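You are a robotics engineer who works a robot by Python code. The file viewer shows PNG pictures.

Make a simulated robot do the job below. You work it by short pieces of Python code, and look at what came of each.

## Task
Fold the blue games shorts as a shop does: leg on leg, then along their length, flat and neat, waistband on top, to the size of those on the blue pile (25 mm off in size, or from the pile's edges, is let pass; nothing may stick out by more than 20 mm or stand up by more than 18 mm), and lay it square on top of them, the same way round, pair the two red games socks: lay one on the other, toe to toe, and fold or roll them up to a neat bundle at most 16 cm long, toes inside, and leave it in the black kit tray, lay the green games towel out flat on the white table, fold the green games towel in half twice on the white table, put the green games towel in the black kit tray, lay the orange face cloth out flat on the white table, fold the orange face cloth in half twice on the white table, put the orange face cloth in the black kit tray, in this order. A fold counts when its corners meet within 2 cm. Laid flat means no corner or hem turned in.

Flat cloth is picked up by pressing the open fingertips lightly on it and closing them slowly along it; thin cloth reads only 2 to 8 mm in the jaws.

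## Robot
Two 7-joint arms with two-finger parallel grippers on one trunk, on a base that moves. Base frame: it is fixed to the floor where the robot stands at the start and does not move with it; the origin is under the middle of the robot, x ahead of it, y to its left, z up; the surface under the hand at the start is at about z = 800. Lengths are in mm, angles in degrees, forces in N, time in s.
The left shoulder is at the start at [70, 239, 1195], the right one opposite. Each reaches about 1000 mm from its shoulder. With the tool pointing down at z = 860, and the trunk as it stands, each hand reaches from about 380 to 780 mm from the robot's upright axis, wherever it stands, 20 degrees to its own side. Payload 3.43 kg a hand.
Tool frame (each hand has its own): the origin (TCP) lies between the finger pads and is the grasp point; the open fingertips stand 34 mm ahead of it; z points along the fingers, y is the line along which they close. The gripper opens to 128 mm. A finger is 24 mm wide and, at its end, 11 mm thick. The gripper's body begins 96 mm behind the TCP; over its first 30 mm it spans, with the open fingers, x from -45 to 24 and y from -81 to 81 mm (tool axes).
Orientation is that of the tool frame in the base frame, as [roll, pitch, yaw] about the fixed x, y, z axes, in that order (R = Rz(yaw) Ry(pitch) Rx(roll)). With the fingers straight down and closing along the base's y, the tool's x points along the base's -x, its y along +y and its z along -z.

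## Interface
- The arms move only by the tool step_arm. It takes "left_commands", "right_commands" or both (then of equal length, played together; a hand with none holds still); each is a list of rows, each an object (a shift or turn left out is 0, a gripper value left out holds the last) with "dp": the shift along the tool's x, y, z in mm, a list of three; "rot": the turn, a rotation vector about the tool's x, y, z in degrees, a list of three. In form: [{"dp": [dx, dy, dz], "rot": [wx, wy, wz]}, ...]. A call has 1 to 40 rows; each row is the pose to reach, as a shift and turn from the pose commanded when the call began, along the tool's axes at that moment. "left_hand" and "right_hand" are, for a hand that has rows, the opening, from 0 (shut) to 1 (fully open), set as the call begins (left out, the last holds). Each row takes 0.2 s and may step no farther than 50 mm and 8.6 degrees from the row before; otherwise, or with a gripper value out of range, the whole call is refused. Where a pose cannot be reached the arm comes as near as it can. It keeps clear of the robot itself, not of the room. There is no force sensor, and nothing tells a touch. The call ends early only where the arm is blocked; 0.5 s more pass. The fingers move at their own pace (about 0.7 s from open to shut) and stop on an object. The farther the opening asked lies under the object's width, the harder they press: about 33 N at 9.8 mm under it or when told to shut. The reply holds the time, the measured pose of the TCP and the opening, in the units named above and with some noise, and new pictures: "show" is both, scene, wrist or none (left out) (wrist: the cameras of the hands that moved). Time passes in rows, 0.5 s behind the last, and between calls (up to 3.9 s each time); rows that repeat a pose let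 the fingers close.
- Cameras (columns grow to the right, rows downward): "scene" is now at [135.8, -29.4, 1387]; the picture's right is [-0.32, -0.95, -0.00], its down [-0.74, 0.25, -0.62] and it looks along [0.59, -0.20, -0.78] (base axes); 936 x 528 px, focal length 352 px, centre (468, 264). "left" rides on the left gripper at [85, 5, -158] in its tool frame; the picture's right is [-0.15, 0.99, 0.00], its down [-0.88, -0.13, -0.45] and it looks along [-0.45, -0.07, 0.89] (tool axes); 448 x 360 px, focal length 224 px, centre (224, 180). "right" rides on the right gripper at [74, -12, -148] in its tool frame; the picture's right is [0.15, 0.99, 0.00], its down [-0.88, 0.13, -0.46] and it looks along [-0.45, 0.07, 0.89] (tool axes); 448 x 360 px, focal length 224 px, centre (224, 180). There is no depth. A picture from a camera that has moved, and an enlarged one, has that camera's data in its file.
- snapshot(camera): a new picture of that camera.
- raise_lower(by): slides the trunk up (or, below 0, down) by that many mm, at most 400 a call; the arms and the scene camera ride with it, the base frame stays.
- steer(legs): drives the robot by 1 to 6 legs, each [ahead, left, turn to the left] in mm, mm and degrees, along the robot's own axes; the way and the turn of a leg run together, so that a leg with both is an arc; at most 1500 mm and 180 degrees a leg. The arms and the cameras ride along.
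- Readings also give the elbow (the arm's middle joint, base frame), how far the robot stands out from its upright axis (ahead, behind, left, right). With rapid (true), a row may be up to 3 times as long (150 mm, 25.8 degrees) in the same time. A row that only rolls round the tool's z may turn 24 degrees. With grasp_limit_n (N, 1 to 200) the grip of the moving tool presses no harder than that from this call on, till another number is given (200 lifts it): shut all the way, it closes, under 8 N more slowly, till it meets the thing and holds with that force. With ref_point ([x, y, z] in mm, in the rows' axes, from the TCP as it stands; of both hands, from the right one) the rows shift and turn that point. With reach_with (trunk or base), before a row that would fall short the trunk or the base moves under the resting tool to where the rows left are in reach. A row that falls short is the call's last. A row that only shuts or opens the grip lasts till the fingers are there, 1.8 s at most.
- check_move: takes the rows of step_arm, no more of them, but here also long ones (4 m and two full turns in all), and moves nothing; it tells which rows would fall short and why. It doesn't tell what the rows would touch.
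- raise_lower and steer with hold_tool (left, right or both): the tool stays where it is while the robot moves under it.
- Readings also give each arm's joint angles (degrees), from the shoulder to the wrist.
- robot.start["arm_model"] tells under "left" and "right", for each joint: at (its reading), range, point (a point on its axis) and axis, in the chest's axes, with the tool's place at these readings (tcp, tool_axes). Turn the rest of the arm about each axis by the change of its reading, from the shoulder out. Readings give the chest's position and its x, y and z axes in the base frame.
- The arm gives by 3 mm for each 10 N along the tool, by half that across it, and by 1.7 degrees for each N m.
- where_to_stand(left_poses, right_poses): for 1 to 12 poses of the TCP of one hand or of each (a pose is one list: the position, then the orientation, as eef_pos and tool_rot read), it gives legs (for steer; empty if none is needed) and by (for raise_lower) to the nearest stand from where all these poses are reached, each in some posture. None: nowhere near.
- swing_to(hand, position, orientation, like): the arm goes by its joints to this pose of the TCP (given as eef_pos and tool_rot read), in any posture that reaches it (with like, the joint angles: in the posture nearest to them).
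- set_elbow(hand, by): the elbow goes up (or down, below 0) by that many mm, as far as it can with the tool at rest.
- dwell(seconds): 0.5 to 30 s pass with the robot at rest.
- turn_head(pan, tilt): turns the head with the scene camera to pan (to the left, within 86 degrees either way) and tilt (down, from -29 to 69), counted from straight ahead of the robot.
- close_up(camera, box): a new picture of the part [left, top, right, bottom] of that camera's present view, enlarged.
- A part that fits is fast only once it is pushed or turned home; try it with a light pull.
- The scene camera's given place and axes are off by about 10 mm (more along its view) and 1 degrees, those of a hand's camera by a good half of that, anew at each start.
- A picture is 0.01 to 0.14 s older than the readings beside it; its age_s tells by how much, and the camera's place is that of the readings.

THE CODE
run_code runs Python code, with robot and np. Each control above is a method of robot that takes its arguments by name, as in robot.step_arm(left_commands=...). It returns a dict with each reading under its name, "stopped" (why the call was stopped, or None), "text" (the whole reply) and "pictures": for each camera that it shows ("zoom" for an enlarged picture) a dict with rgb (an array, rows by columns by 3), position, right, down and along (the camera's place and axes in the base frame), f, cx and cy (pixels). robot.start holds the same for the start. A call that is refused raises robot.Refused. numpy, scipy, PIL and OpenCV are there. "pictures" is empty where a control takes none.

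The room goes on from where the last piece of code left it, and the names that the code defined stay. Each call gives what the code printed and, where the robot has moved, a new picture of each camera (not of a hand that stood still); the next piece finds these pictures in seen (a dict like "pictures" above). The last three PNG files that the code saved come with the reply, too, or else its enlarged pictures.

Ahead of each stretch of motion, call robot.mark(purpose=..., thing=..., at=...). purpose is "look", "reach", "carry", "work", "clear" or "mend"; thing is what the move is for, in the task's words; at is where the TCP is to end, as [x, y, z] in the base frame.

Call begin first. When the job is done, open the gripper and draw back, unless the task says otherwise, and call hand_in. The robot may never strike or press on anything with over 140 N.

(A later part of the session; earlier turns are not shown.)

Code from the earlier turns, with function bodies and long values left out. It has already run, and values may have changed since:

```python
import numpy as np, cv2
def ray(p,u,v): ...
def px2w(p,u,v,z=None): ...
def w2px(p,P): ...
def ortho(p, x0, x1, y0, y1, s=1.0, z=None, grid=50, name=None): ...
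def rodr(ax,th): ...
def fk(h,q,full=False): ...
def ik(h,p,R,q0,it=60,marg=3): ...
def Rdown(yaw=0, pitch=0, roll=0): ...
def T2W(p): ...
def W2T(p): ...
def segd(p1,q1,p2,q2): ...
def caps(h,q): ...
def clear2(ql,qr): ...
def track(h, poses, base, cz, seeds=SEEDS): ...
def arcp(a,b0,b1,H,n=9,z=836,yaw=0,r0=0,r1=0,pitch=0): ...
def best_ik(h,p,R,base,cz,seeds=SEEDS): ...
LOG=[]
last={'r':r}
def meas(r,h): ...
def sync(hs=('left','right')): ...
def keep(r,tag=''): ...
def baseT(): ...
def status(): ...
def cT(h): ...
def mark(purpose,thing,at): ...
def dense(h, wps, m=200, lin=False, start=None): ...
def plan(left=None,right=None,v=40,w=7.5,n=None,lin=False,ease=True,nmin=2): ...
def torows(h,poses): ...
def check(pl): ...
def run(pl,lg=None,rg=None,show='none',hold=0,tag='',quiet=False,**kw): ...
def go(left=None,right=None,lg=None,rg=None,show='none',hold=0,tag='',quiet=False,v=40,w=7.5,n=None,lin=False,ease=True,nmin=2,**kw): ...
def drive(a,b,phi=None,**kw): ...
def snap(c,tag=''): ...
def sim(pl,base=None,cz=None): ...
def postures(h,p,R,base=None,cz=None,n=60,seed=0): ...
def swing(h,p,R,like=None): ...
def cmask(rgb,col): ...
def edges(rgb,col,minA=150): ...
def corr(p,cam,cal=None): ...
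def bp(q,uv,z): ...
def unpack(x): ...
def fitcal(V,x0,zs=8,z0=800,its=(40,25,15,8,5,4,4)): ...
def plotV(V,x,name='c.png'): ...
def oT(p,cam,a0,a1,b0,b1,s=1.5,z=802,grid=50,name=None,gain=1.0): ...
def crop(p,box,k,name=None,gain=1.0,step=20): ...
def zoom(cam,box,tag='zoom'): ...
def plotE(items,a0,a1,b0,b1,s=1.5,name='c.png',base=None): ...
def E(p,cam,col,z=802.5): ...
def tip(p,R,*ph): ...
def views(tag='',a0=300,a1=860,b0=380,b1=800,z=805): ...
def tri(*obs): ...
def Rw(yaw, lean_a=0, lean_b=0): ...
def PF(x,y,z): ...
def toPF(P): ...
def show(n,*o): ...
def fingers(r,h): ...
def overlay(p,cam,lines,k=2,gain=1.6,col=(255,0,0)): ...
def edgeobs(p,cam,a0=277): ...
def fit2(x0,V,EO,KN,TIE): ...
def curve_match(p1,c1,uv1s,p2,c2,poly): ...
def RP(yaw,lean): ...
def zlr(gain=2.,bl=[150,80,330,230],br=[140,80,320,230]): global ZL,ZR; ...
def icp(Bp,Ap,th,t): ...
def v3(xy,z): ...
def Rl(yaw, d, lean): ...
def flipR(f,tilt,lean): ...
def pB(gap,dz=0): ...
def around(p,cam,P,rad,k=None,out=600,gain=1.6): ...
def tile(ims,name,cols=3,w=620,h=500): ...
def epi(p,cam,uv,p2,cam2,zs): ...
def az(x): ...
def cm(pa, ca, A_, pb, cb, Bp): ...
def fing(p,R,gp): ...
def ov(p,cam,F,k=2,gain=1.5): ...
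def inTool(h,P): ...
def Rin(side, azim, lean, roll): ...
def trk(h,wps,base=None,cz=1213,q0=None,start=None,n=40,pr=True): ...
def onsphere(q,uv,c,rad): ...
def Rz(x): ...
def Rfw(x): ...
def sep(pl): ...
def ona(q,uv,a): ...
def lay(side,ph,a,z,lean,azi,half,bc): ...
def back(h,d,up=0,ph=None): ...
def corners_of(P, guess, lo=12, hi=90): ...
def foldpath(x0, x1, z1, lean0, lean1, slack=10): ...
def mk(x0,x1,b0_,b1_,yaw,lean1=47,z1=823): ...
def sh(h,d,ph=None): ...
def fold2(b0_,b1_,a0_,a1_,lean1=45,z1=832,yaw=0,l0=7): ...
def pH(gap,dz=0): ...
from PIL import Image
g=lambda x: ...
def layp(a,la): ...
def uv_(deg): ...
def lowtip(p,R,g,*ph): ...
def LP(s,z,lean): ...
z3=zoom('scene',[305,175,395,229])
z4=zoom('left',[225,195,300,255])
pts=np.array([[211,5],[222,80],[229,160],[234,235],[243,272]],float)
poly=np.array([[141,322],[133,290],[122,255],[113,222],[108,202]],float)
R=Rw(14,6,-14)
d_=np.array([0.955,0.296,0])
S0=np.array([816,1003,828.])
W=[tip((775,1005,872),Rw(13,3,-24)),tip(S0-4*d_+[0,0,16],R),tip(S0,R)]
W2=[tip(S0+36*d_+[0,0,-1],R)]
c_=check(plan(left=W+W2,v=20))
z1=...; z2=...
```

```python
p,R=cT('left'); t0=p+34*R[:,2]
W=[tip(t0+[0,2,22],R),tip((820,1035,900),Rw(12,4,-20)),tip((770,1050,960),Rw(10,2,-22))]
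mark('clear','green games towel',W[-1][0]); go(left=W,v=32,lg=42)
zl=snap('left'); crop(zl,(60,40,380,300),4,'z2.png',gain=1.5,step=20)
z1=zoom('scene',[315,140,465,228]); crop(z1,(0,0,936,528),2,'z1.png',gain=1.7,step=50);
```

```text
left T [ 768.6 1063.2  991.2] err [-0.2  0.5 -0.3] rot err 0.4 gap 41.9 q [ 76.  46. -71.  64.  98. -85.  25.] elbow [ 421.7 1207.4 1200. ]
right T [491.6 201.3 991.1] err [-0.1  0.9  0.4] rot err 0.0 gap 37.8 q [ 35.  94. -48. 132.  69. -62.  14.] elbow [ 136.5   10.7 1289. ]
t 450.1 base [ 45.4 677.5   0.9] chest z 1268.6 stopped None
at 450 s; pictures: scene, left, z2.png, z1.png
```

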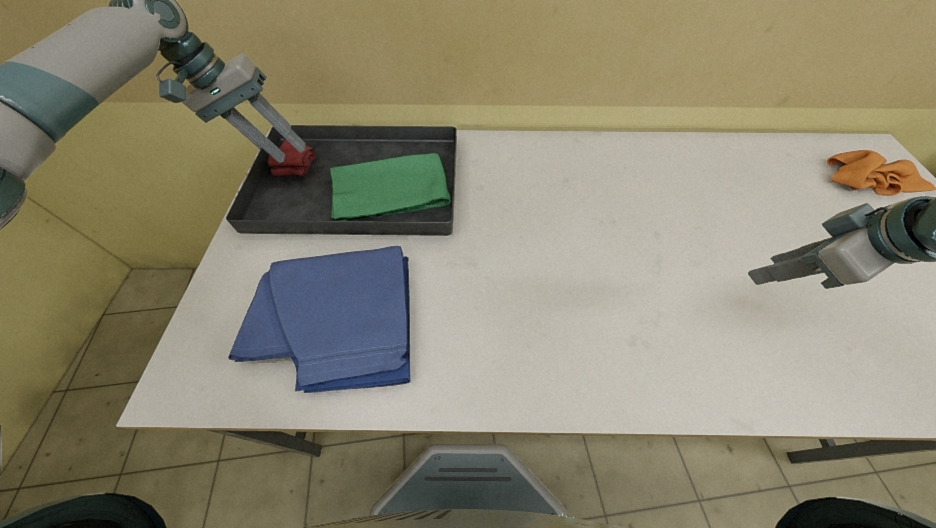

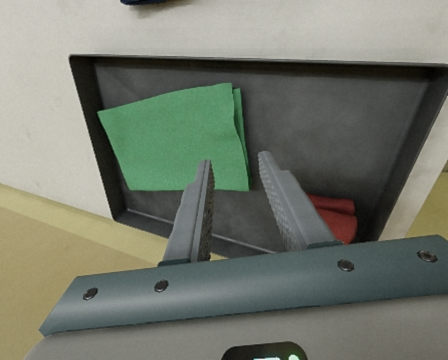

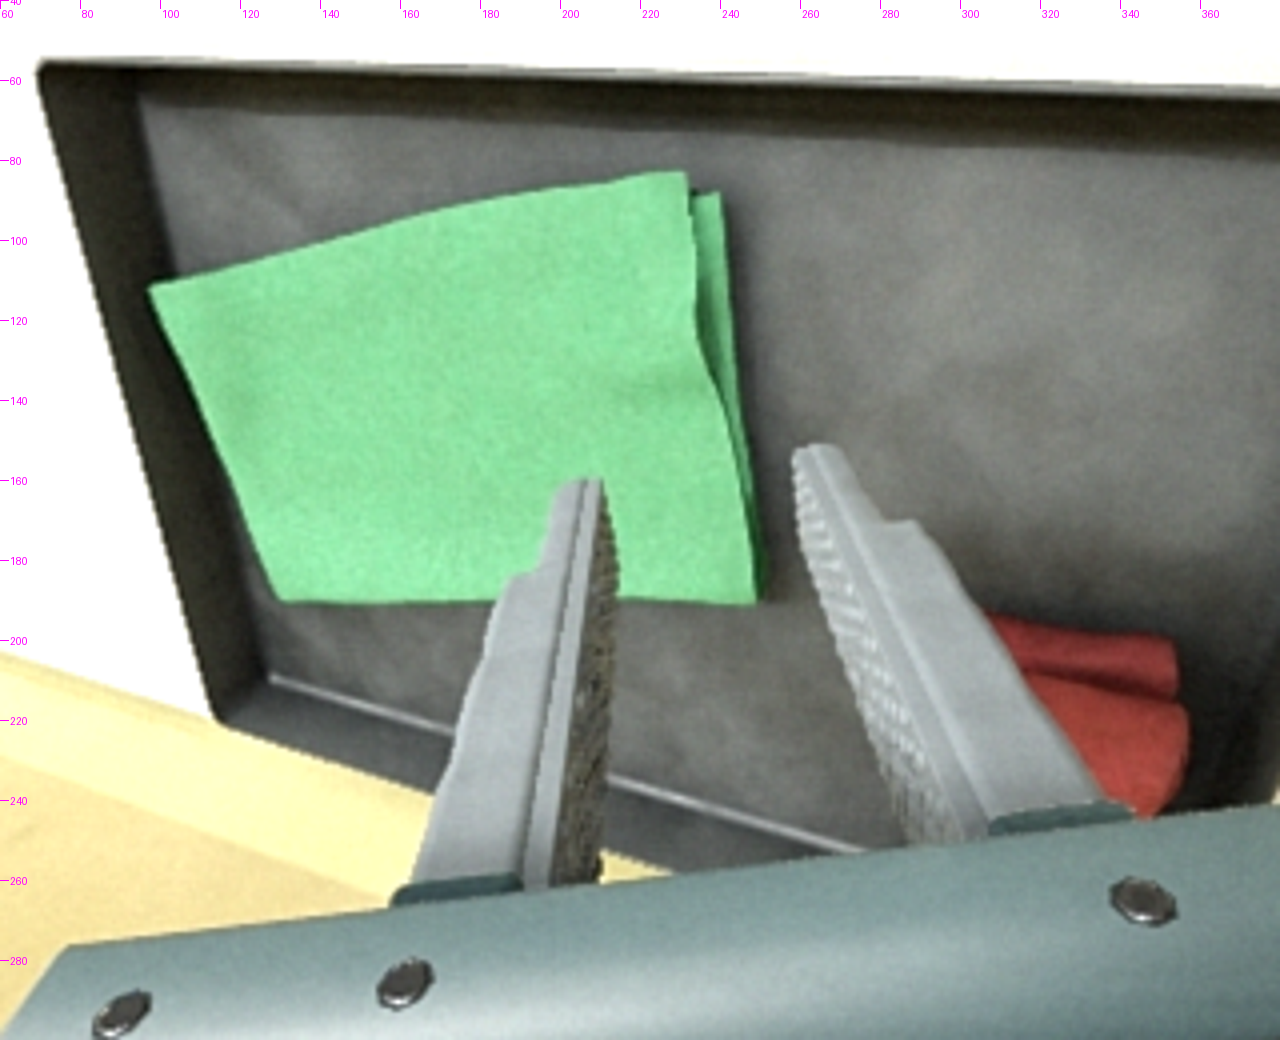

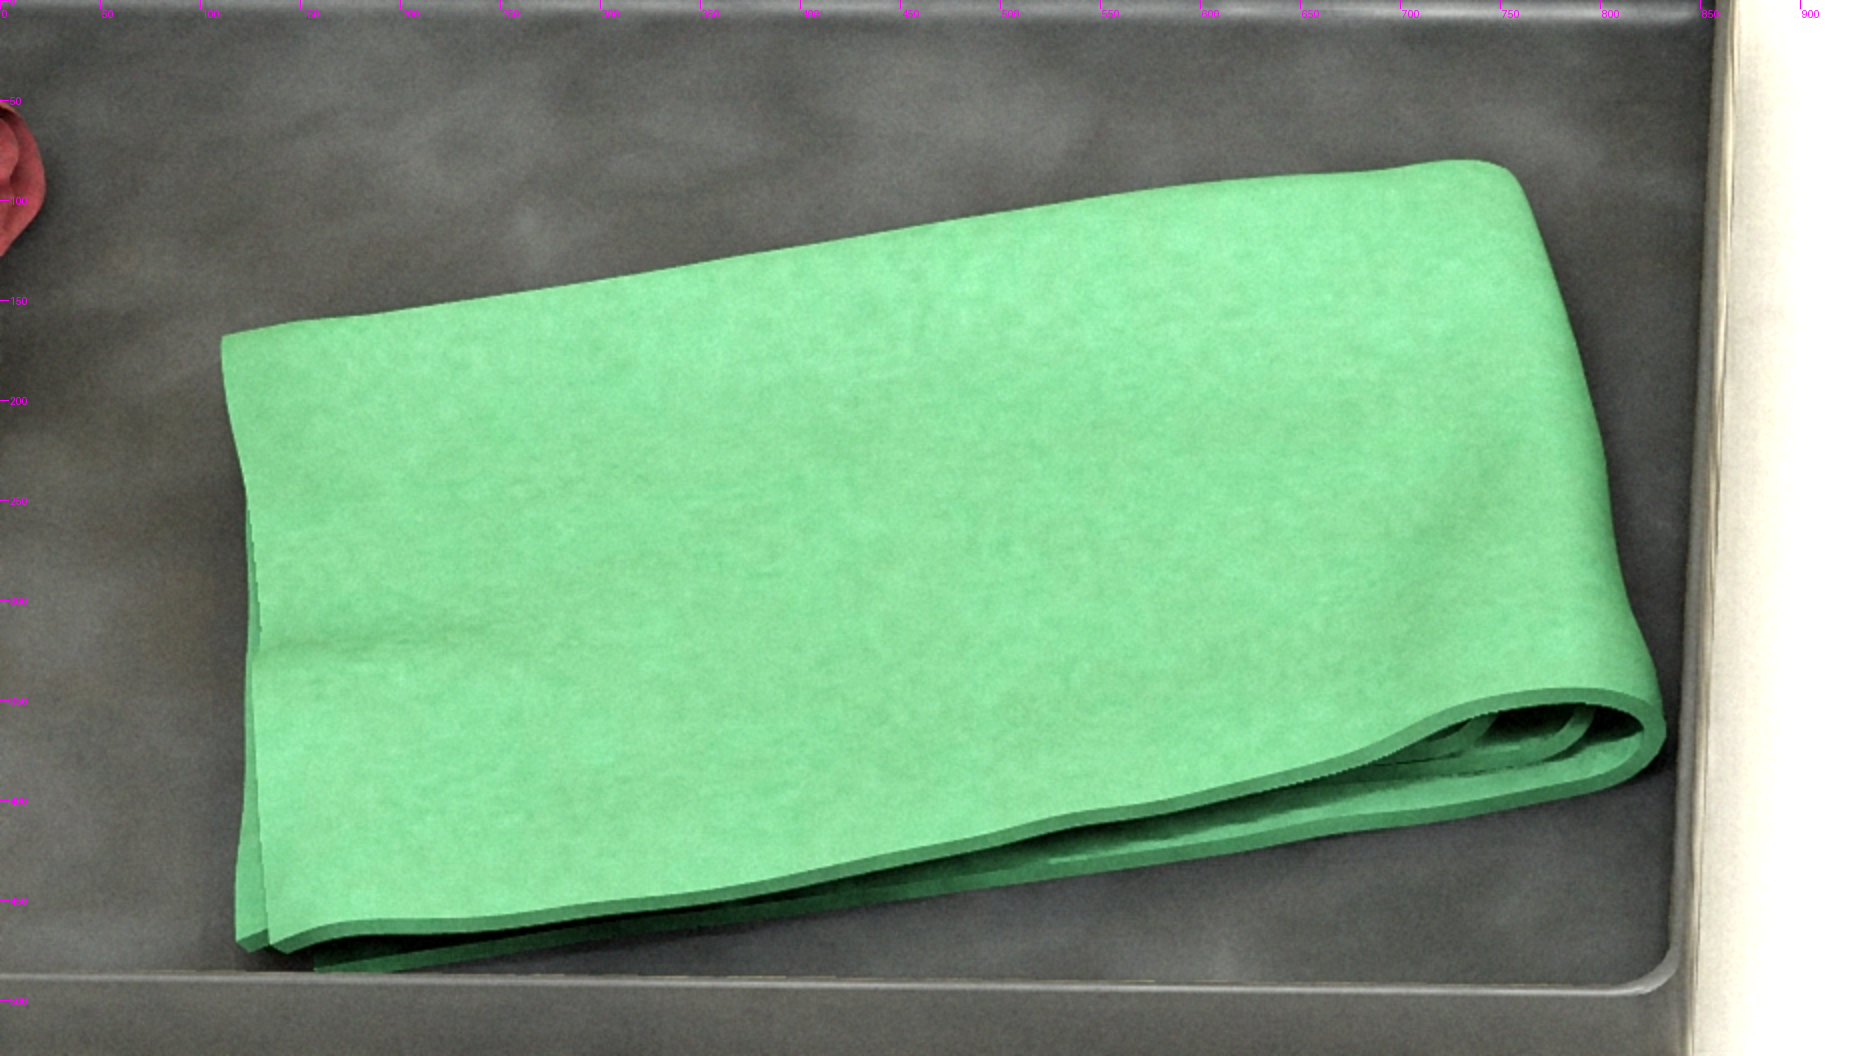

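```python
z2=zoom('left',[212,72,262,112]); z4=zoom('left',[222,162,272,202]); z3=zoom('scene',[322,202,372,230])
Image.fromarray(np.hstack([crop(z2,(0,0,448,360),2,gain=2,step=40),crop(z4,(0,0,448,360),2,gain=2,step=40)])).save('z2.png')
crop(z3,(0,0,936,528),2,'z3.png',gain=2.0,step=50);
```

```text
at 450 s; pictures: z2.png, z3.png
```

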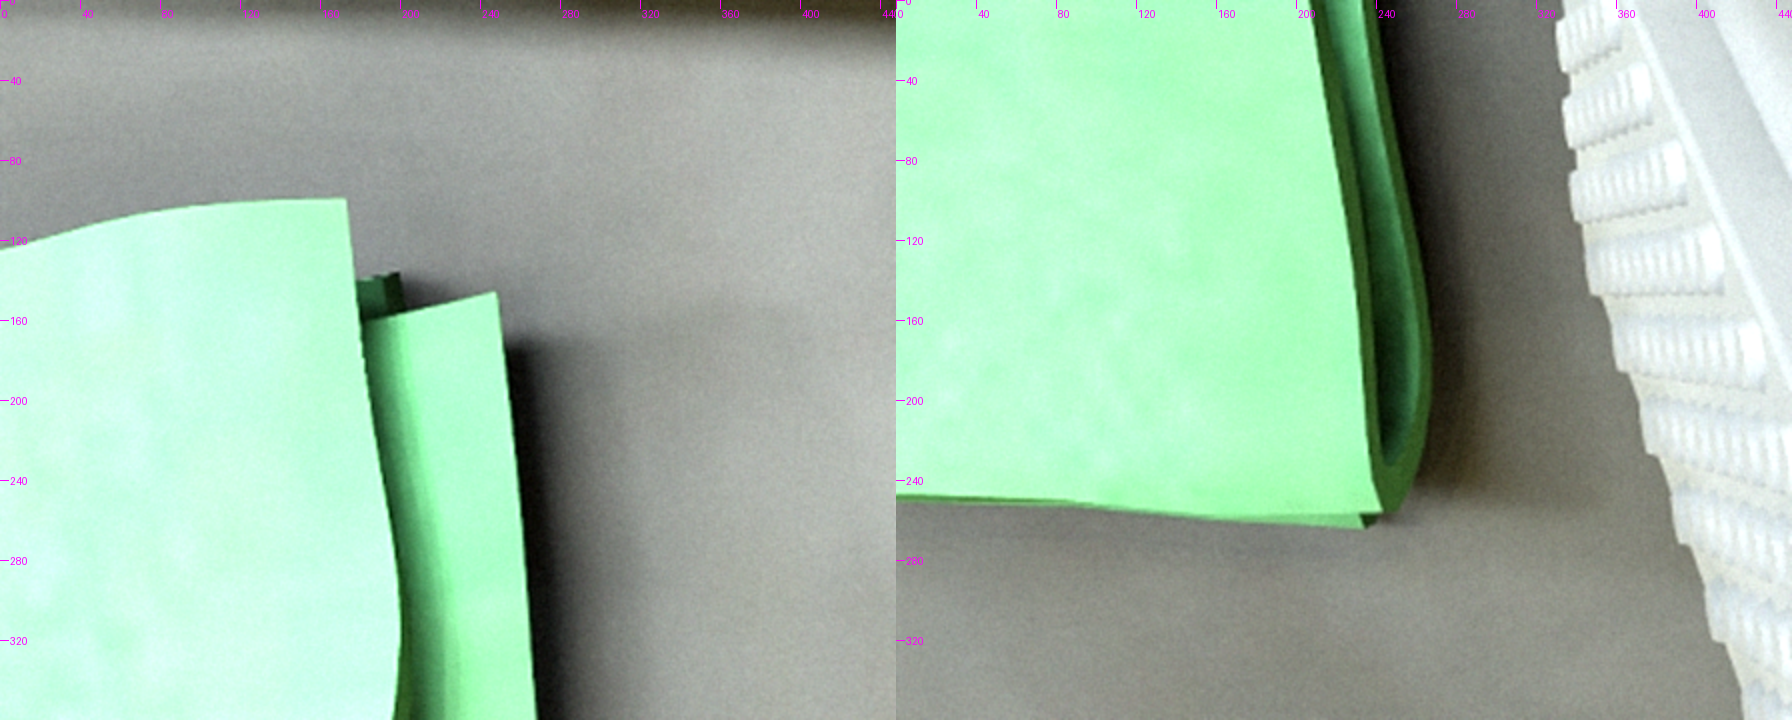

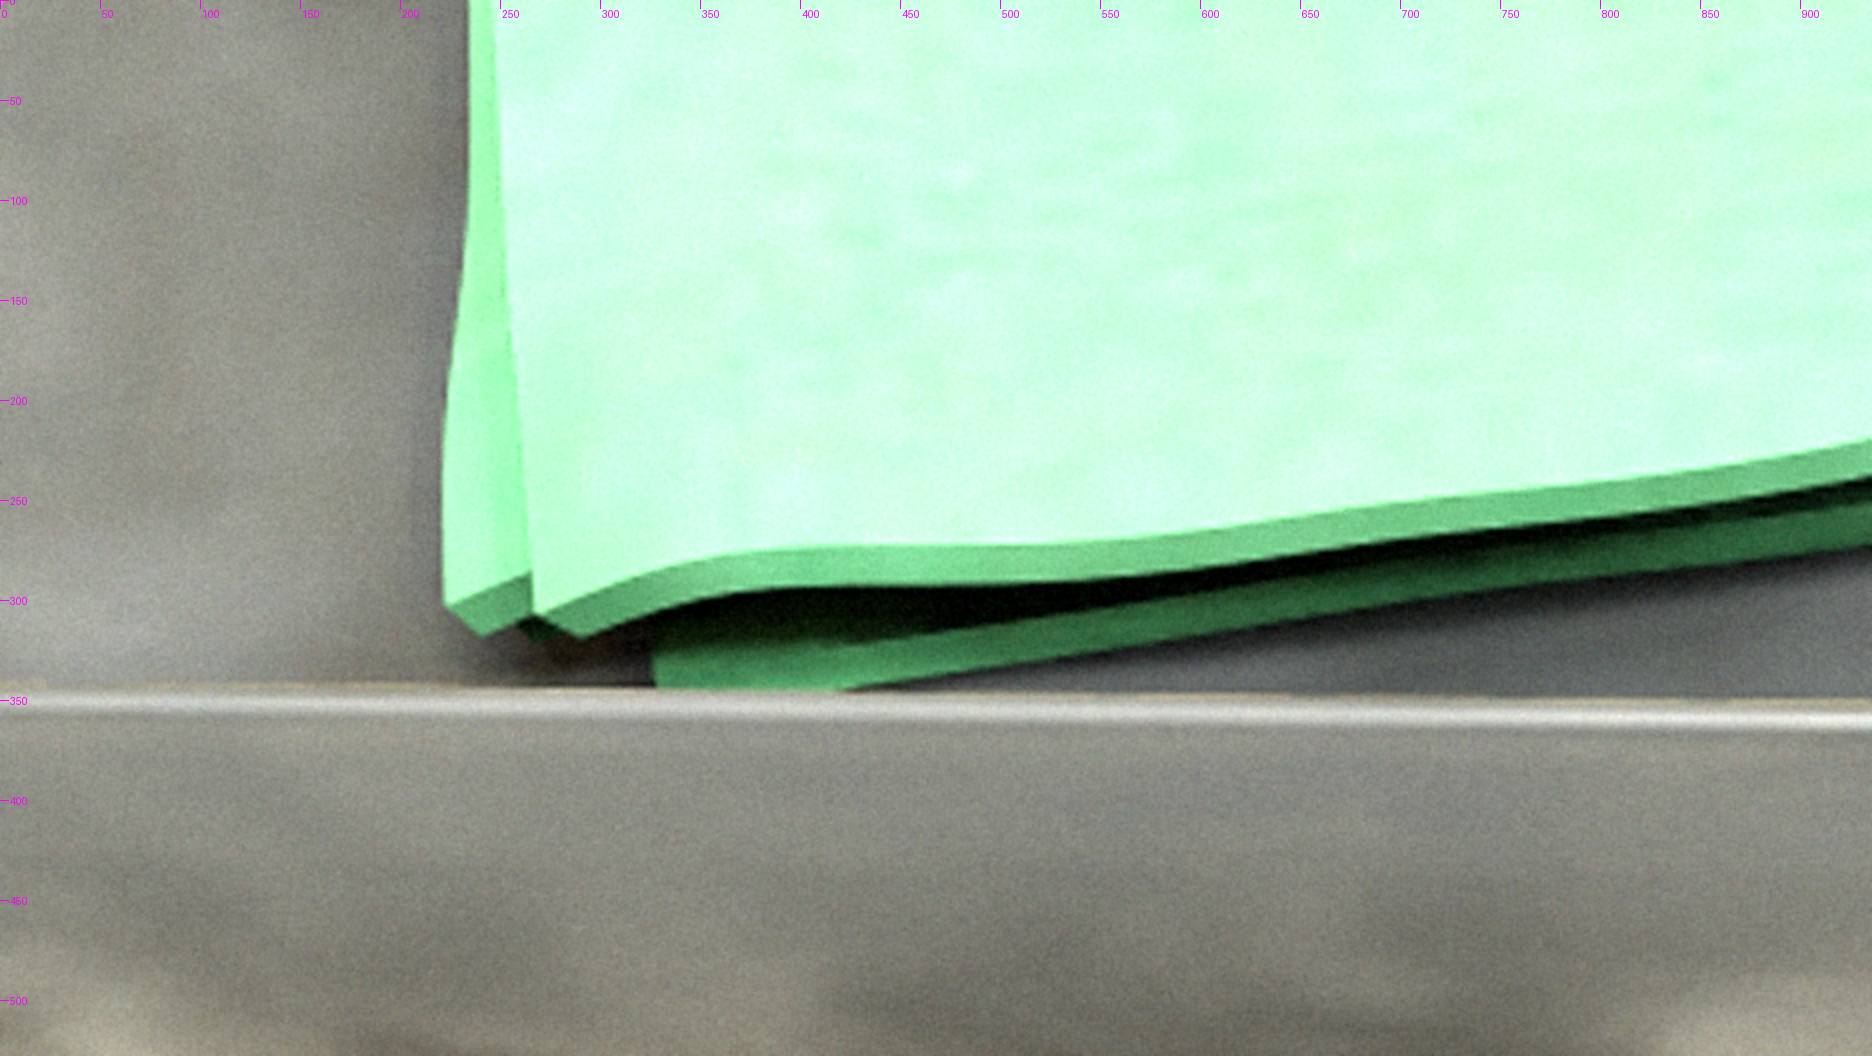

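```python
print('top',tri((z3,'scene',(267,308)),(z2,'left',(173,99))))
print('third',tri((z3,'scene',(222,302)),(z2,'left',(248,146))))
print('bottom',bp(corr(z2,'left'),np.array([[193,138]],float),810).round(1))
print('second',bp(corr(z3,'scene'),np.array([[268,320]],float),811).round(1))
print('roll top',tri((z1,'scene',(111,169)),(z4,'left',(242,256))),'roll bot',bp(corr(z4,'left'),np.array([[235,263]],float),811).round(0))
zo=zoom('scene',[815,135,936,205]); crop(zo,(0,0,936,528),2,'z1.png',gain=1.2,step=50);
```

```text
top (array([712.7, 994.6, 824.8]), np.float64(0.22726321209635686))
third (array([ 719.4, 1004.8,  818.1]), np.float64(0.26929609135277777))
bottom [[719.6 993.2 810. ]]
second [[ 722.4 1000.9  811. ]]
roll top (array([ 867.7, 1036.2,  836.4]), np.float64(0.06991341176534448)) roll bot [[ 885. 1029.  811.]]
at 450 s; pictures: z1.png
```

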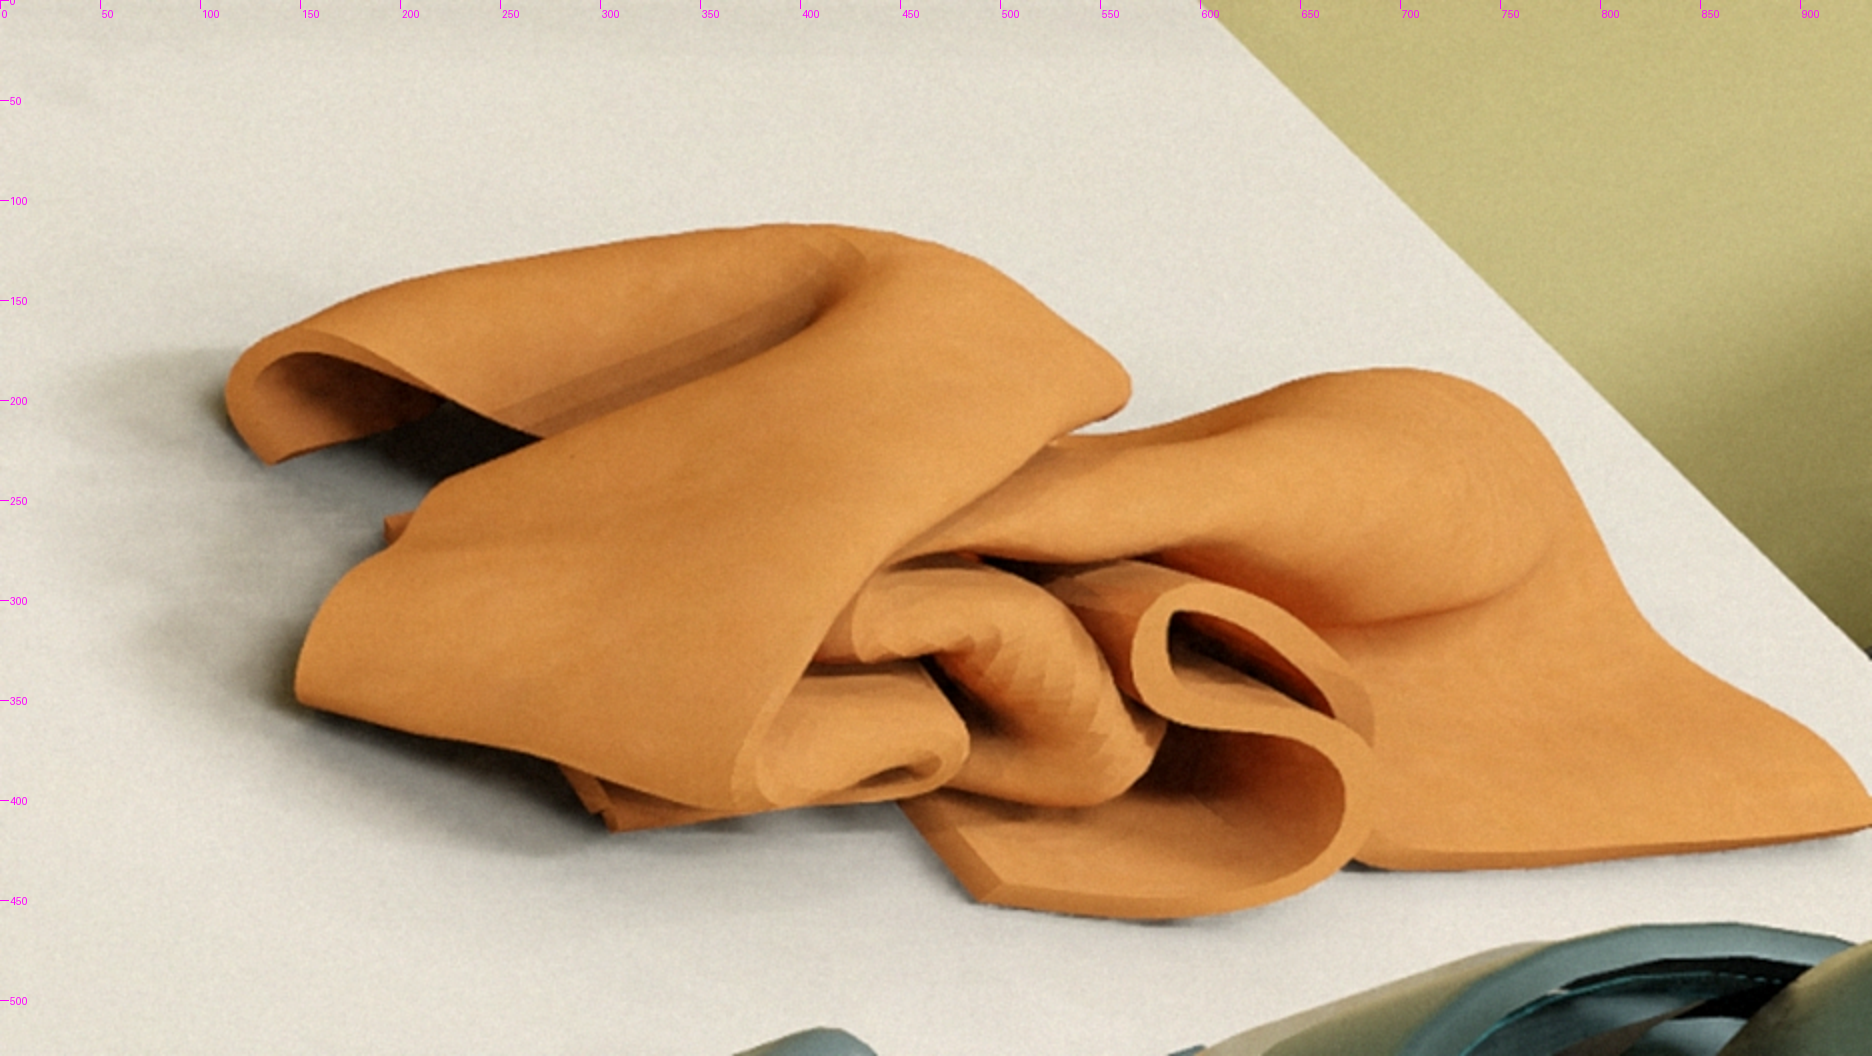

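```python
R=Rw(12,6,-14); d_=np.array([0.995,0.1,0]); S0=np.array([832,1007,827.5])
W=[tip((815,1018,880),Rw(11,4,-17)),tip(S0-3*d_+[0,0,16],R),tip(S0,R)]
p1=plan(left=W,v=32)['left']
p2=[tip(S0+s*d_+[0,0,-s/24],R) for s in (3,8,14,20,24)]
E0=S0+24*d_
p3=[tip(E0+[0,0,5],R),tip(E0+[-2,2,22],R),tip(E0+[-16,10,52],R),tip(E0+[-40,18,84],R),tip(E0+[-62,26,108],R),tip(E0+[-72,30,118],R)]
pl={'left':p1+p2+p3}; c_=check(pl)
if 'every row' in c_['text']:
    mark('mend','green games towel',p2[-1][0]); run(pl,lg=0)
    zl=snap('left'); crop(zl,(60,20,380,280),4,'z2.png',gain=1.5,step=20)
    z1=zoom('scene',[315,140,465,228]); crop(z1,(0,0,936,528),2,'z1.png',gain=1.7,step=50)
```

```text
every row is in reach
left T [ 779.7 1048.3  978. ] err [-0.6  0.7 -0.3] rot err 0.1 gap 0.0 q [ 76.  45. -74.  69.  90. -81.  34.] elbow [ 427.3 1202.3 1201. ]
right T [491.7 201.1 991.1] err [0.1 0.8 0.4] rot err 0.0 gap 37.8 q [ 35.  95. -48. 132.  70. -62.  14.] elbow [ 136.5   10.7 1289. ]
t 454.2 base [ 45.5 677.4   0.9] chest z 1268.0 stopped None
at 454 s; pictures: scene, left, z2.png, z1.png
```

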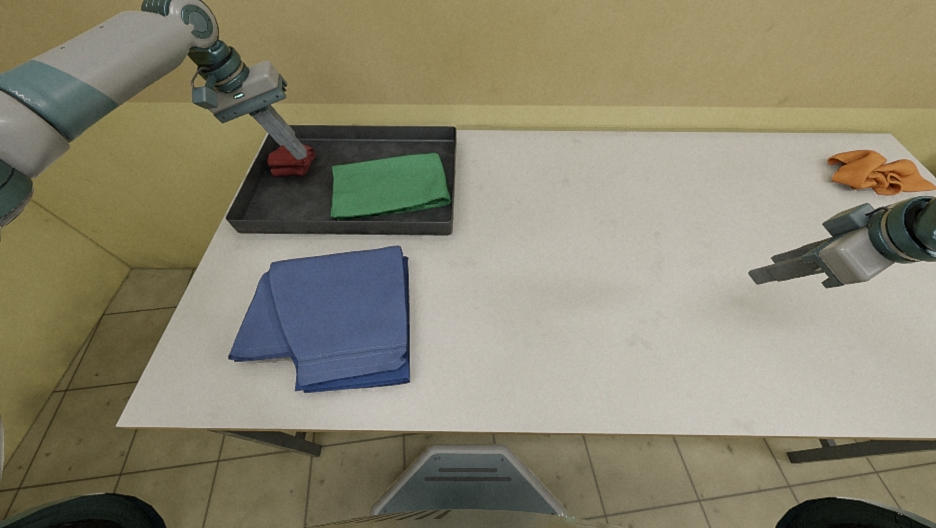

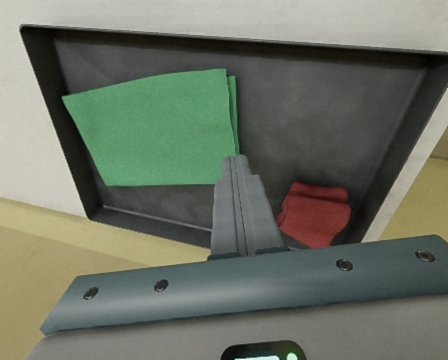

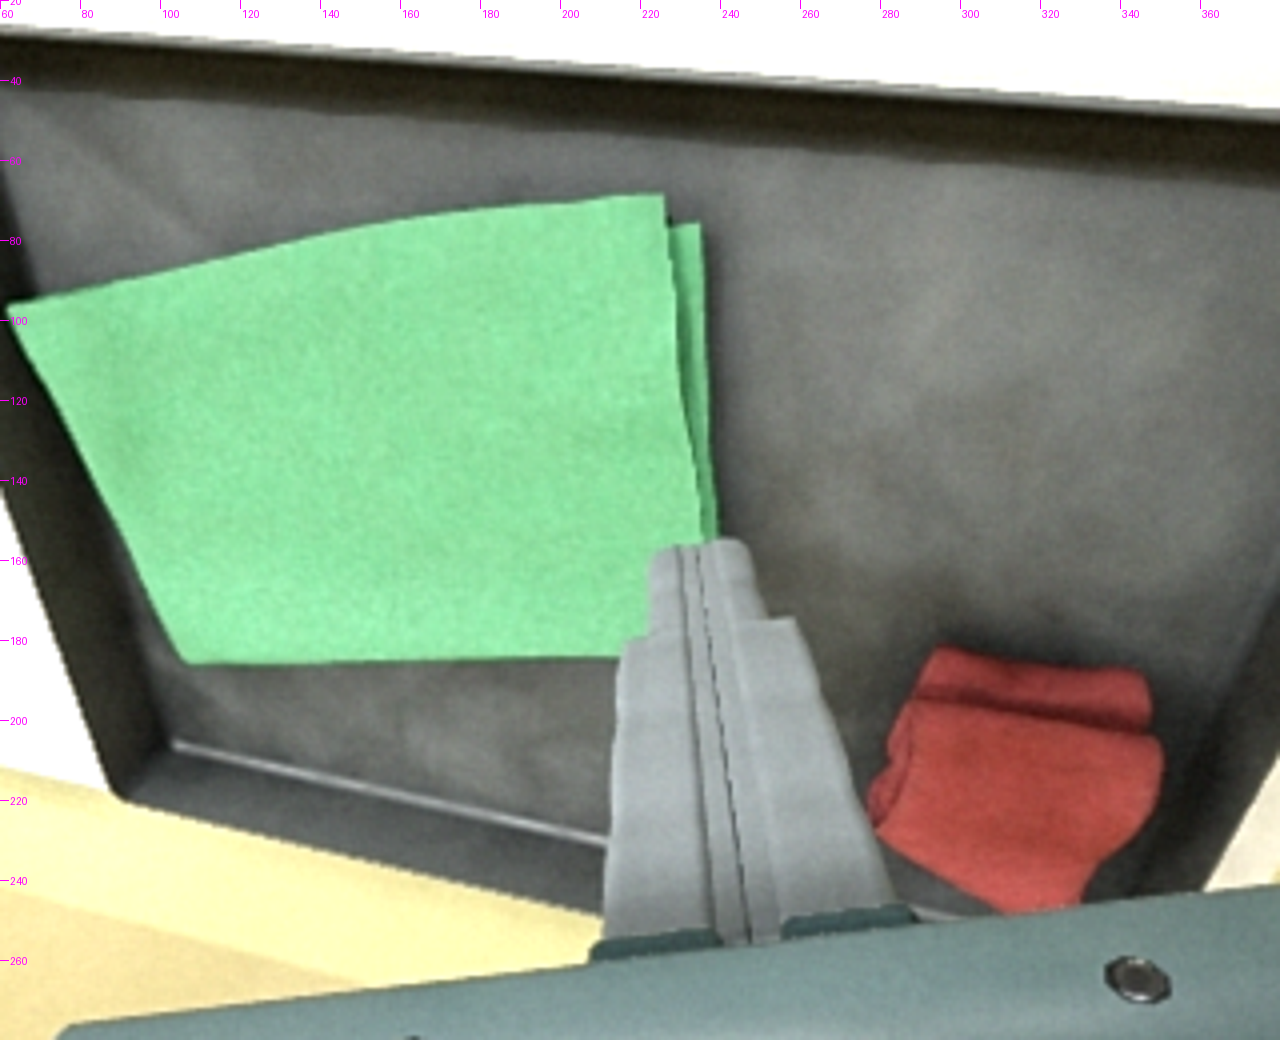

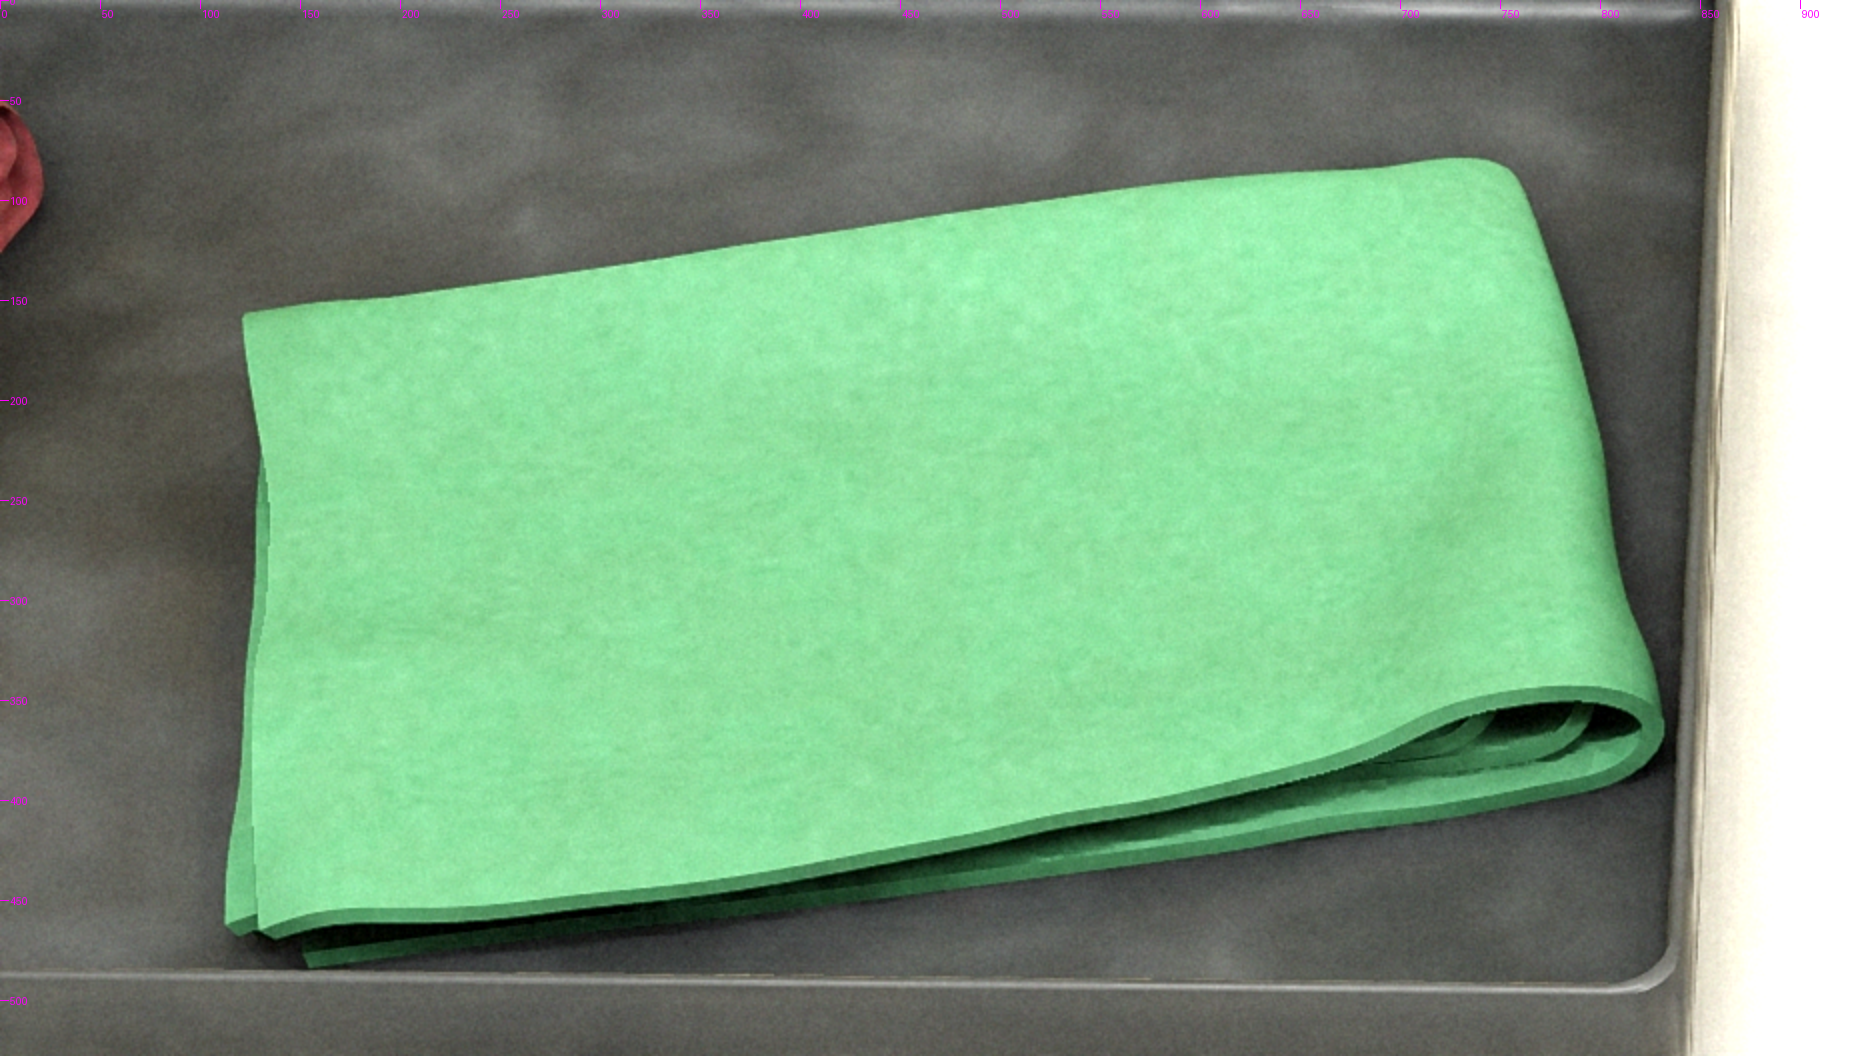

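```python
print('roll top',bp(corr(z1,'scene'),np.array([[121.5,158]],float),835).round(0))
print('bottom',bp(corr(z1,'scene'),np.array([[151.5,476.5]],float),810).round(1),'third',bp(corr(z1,'scene'),np.array([[112.5,461]],float),818).round(1),'top',bp(corr(z1,'scene'),np.array([[129.5,464]],float),824.8).round(1))
ps=snap('scene')
print('foot',bp(corr(ps,'scene'),np.array([[789,462],[789,452],[936,455],[320,455],[435,447],[505,447]],float),30).round(0))
print(bp(corr(zo,'scene'),np.array([[493,449],[936,405],[133,230],[305,413],[195,262]],float),802).round(0))
print(last['r']['text'][:1500])
```

```text
roll top [[ 876. 1034.  835.]]
bottom [[723.3 994.6 810. ]] third [[ 724.  1007.5  818. ]] top [[716.7 997.  824.8]]
foot [[ 311. -444.   30.]
 [ 342. -459.   30.]
 [ 343. -974.   30.]
 [ 301. 1203.   30.]
 [ 334.  799.   30.]
 [ 339.  549.   30.]]
[[ 839. -333.  802.]
 [ 862. -494.  802.]
 [ 944. -271.  802.]
 [ 854. -280.  802.]
 [ 928. -284.  802.]]
time: 454.2
left_eef_pos: [1139.8, 638.5, 978.0]
left_tool_rot: [-165.0, 2.8, 168.9]
left_finger_gap: 0.0
left_joint angles: [76.5, 44.8, -74.3, 69.1, 89.7, -81.3, 34.0]
left_elbow: [881.0, 923.0, 1201.0]
right_eef_pos: [531.0, -17.2, 991.1]
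right_tool_rot: [-169.7, 17.5, -171.4]
right_finger_gap: 37.8
right_joint angles: [34.8, 94.6, -48.0, 132.3, 69.5, -62.5, 14.5]
right_elbow: [129.0, -46.0, 1289.0]
left joints allow a turn about the tool's z of: [200.0, -140.0]
trunk travel left (down, up): [-749.0, 191.0]
robot x, y, heading: [318.1, 599.8, -23.2]
stands out: [780.0, 300.0, 600.0, 740.0]
chest position: [321.4, 597.9, 1268.0]
chest axes: [[0.9182, -0.3962, -0.0032], [0.3962, 0.9182, 0.0005], [0.0028, -0.0017, 1.0]]
head pan, tilt: [-0.1, 56.0]
at 454 s; pictures: none, as the robot has not moved
```

```python
idx=[i for i,L in enumerate(LOG) if L['cam']=='scene' and L['r'] is not None]
print([(i,LOG[i]['r'].get('time'),np.round(LOG[i]['p']['along'],2).tolist()) for i in idx[:6]])
p0=robot.start['pictures']['scene']
Image.fromarray(np.vstack([p0['rgb'],LOG[436]['p']['rgb']])).resize((1404,1584)).save('h.png')
```

```text
[(0, 0.0, [0.59, -0.2, -0.78]), (3, 1.5, [0.62, 0.33, -0.71]), (4, 3.6, [0.62, 0.33, -0.71]), (5, 7.4, [0.62, 0.33, -0.71]), (7, 13.4, [0.62, 0.33, -0.71]), (11, 14.7, [0.55, 0.04, -0.83])]
at 454 s; pictures: h.png
```

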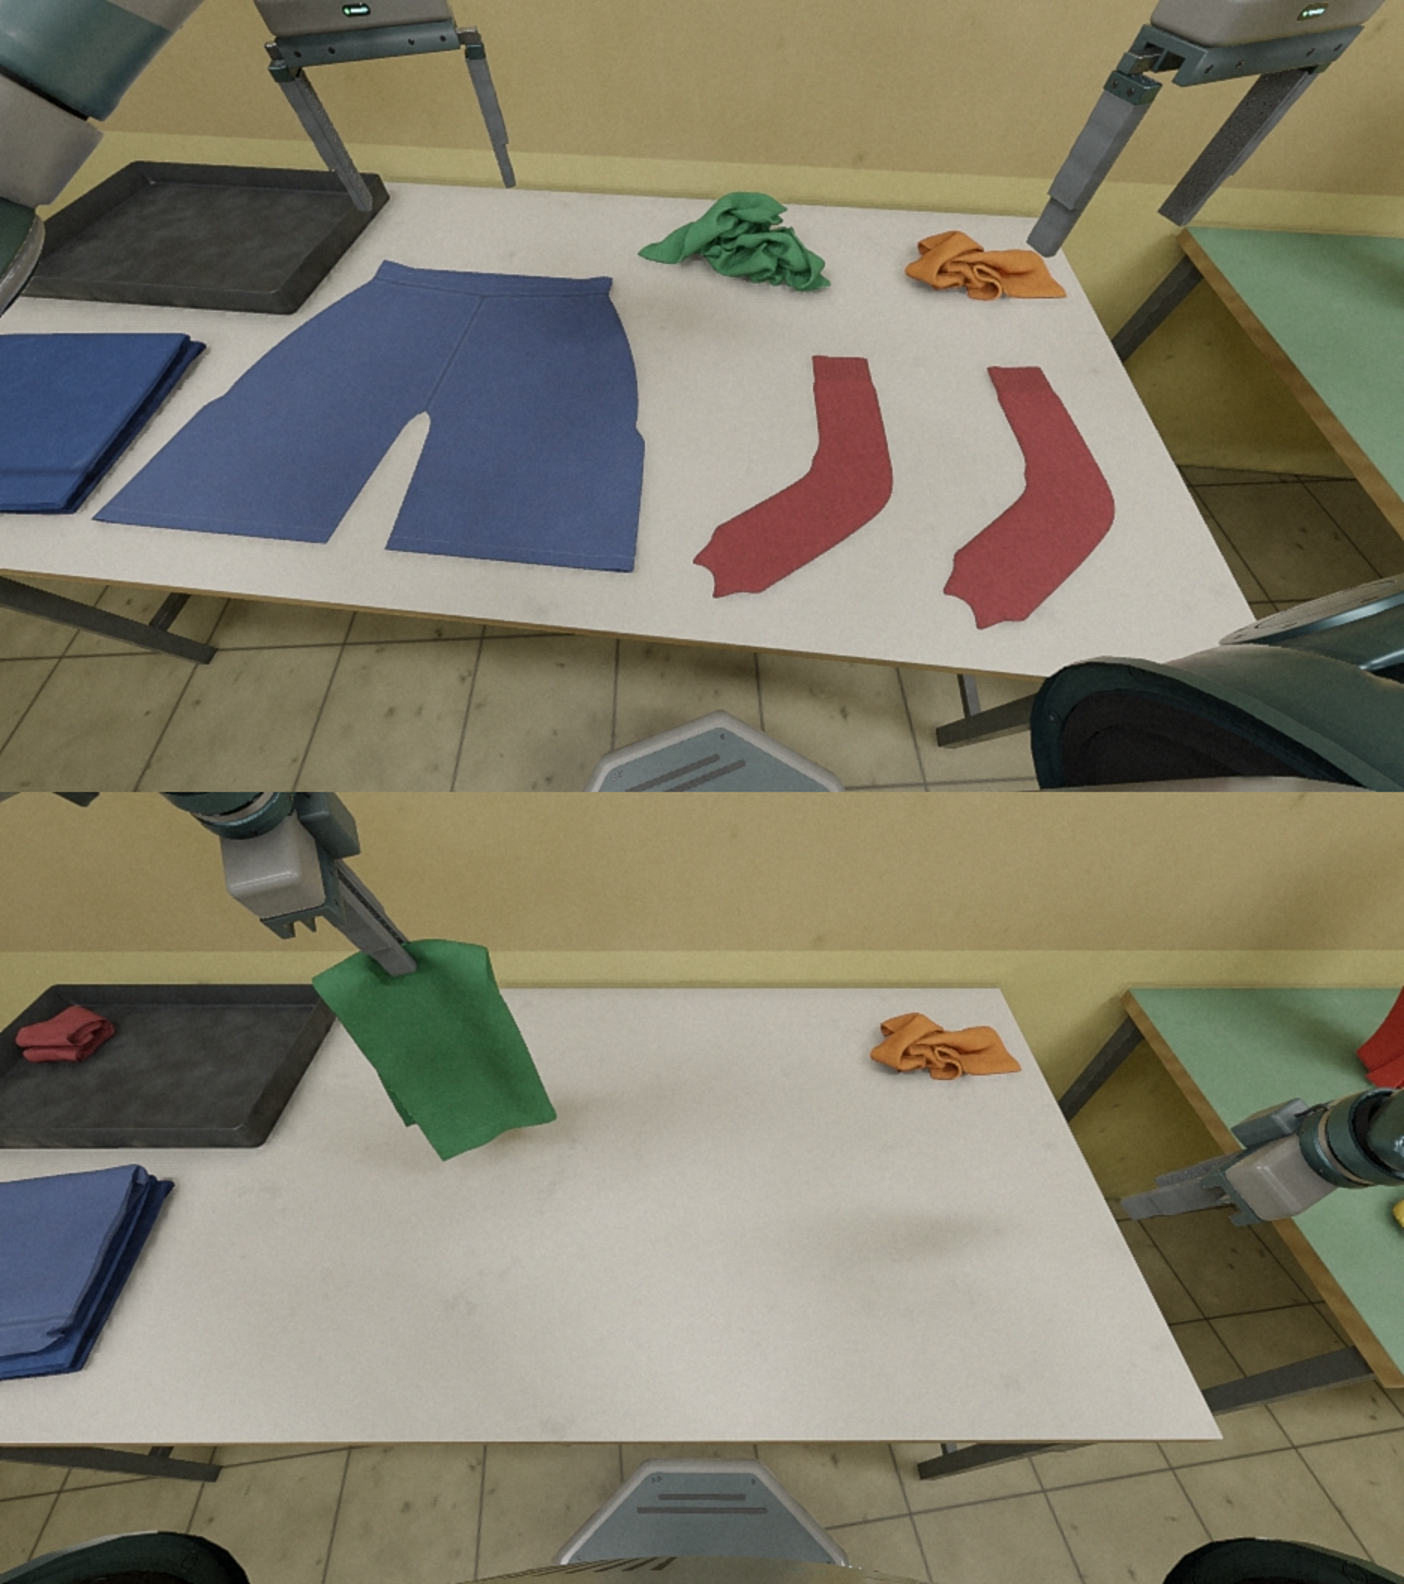

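```python
mark('reach','orange face cloth',[505,-570,991])
r=drive(55,-100,0)
zo=zoom('scene',[545,125,705,215]); crop(zo,(0,0,936,528),2,'z1.png',gain=1.2,step=50);
```

```text
left T [792.7 248.  977.4] err [0. 0. 0.] rot err 0.0 gap 0.0 q [ 76.  45. -74.  69.  90. -81.  34.] elbow [ 444.7  409.2 1201. ]
right T [ 482.2 -591.1  991.6] err [0. 0. 0.] rot err 0.0 gap 37.8 q [ 35.  95. -48. 132.  70. -62.  14.] elbow [ 121.6 -773.8 1289. ]
t 458.5 base [  48.4 -103.7   -0.7] chest z 1268.0 stopped None
at 459 s; pictures: scene, right, left, z1.png
```

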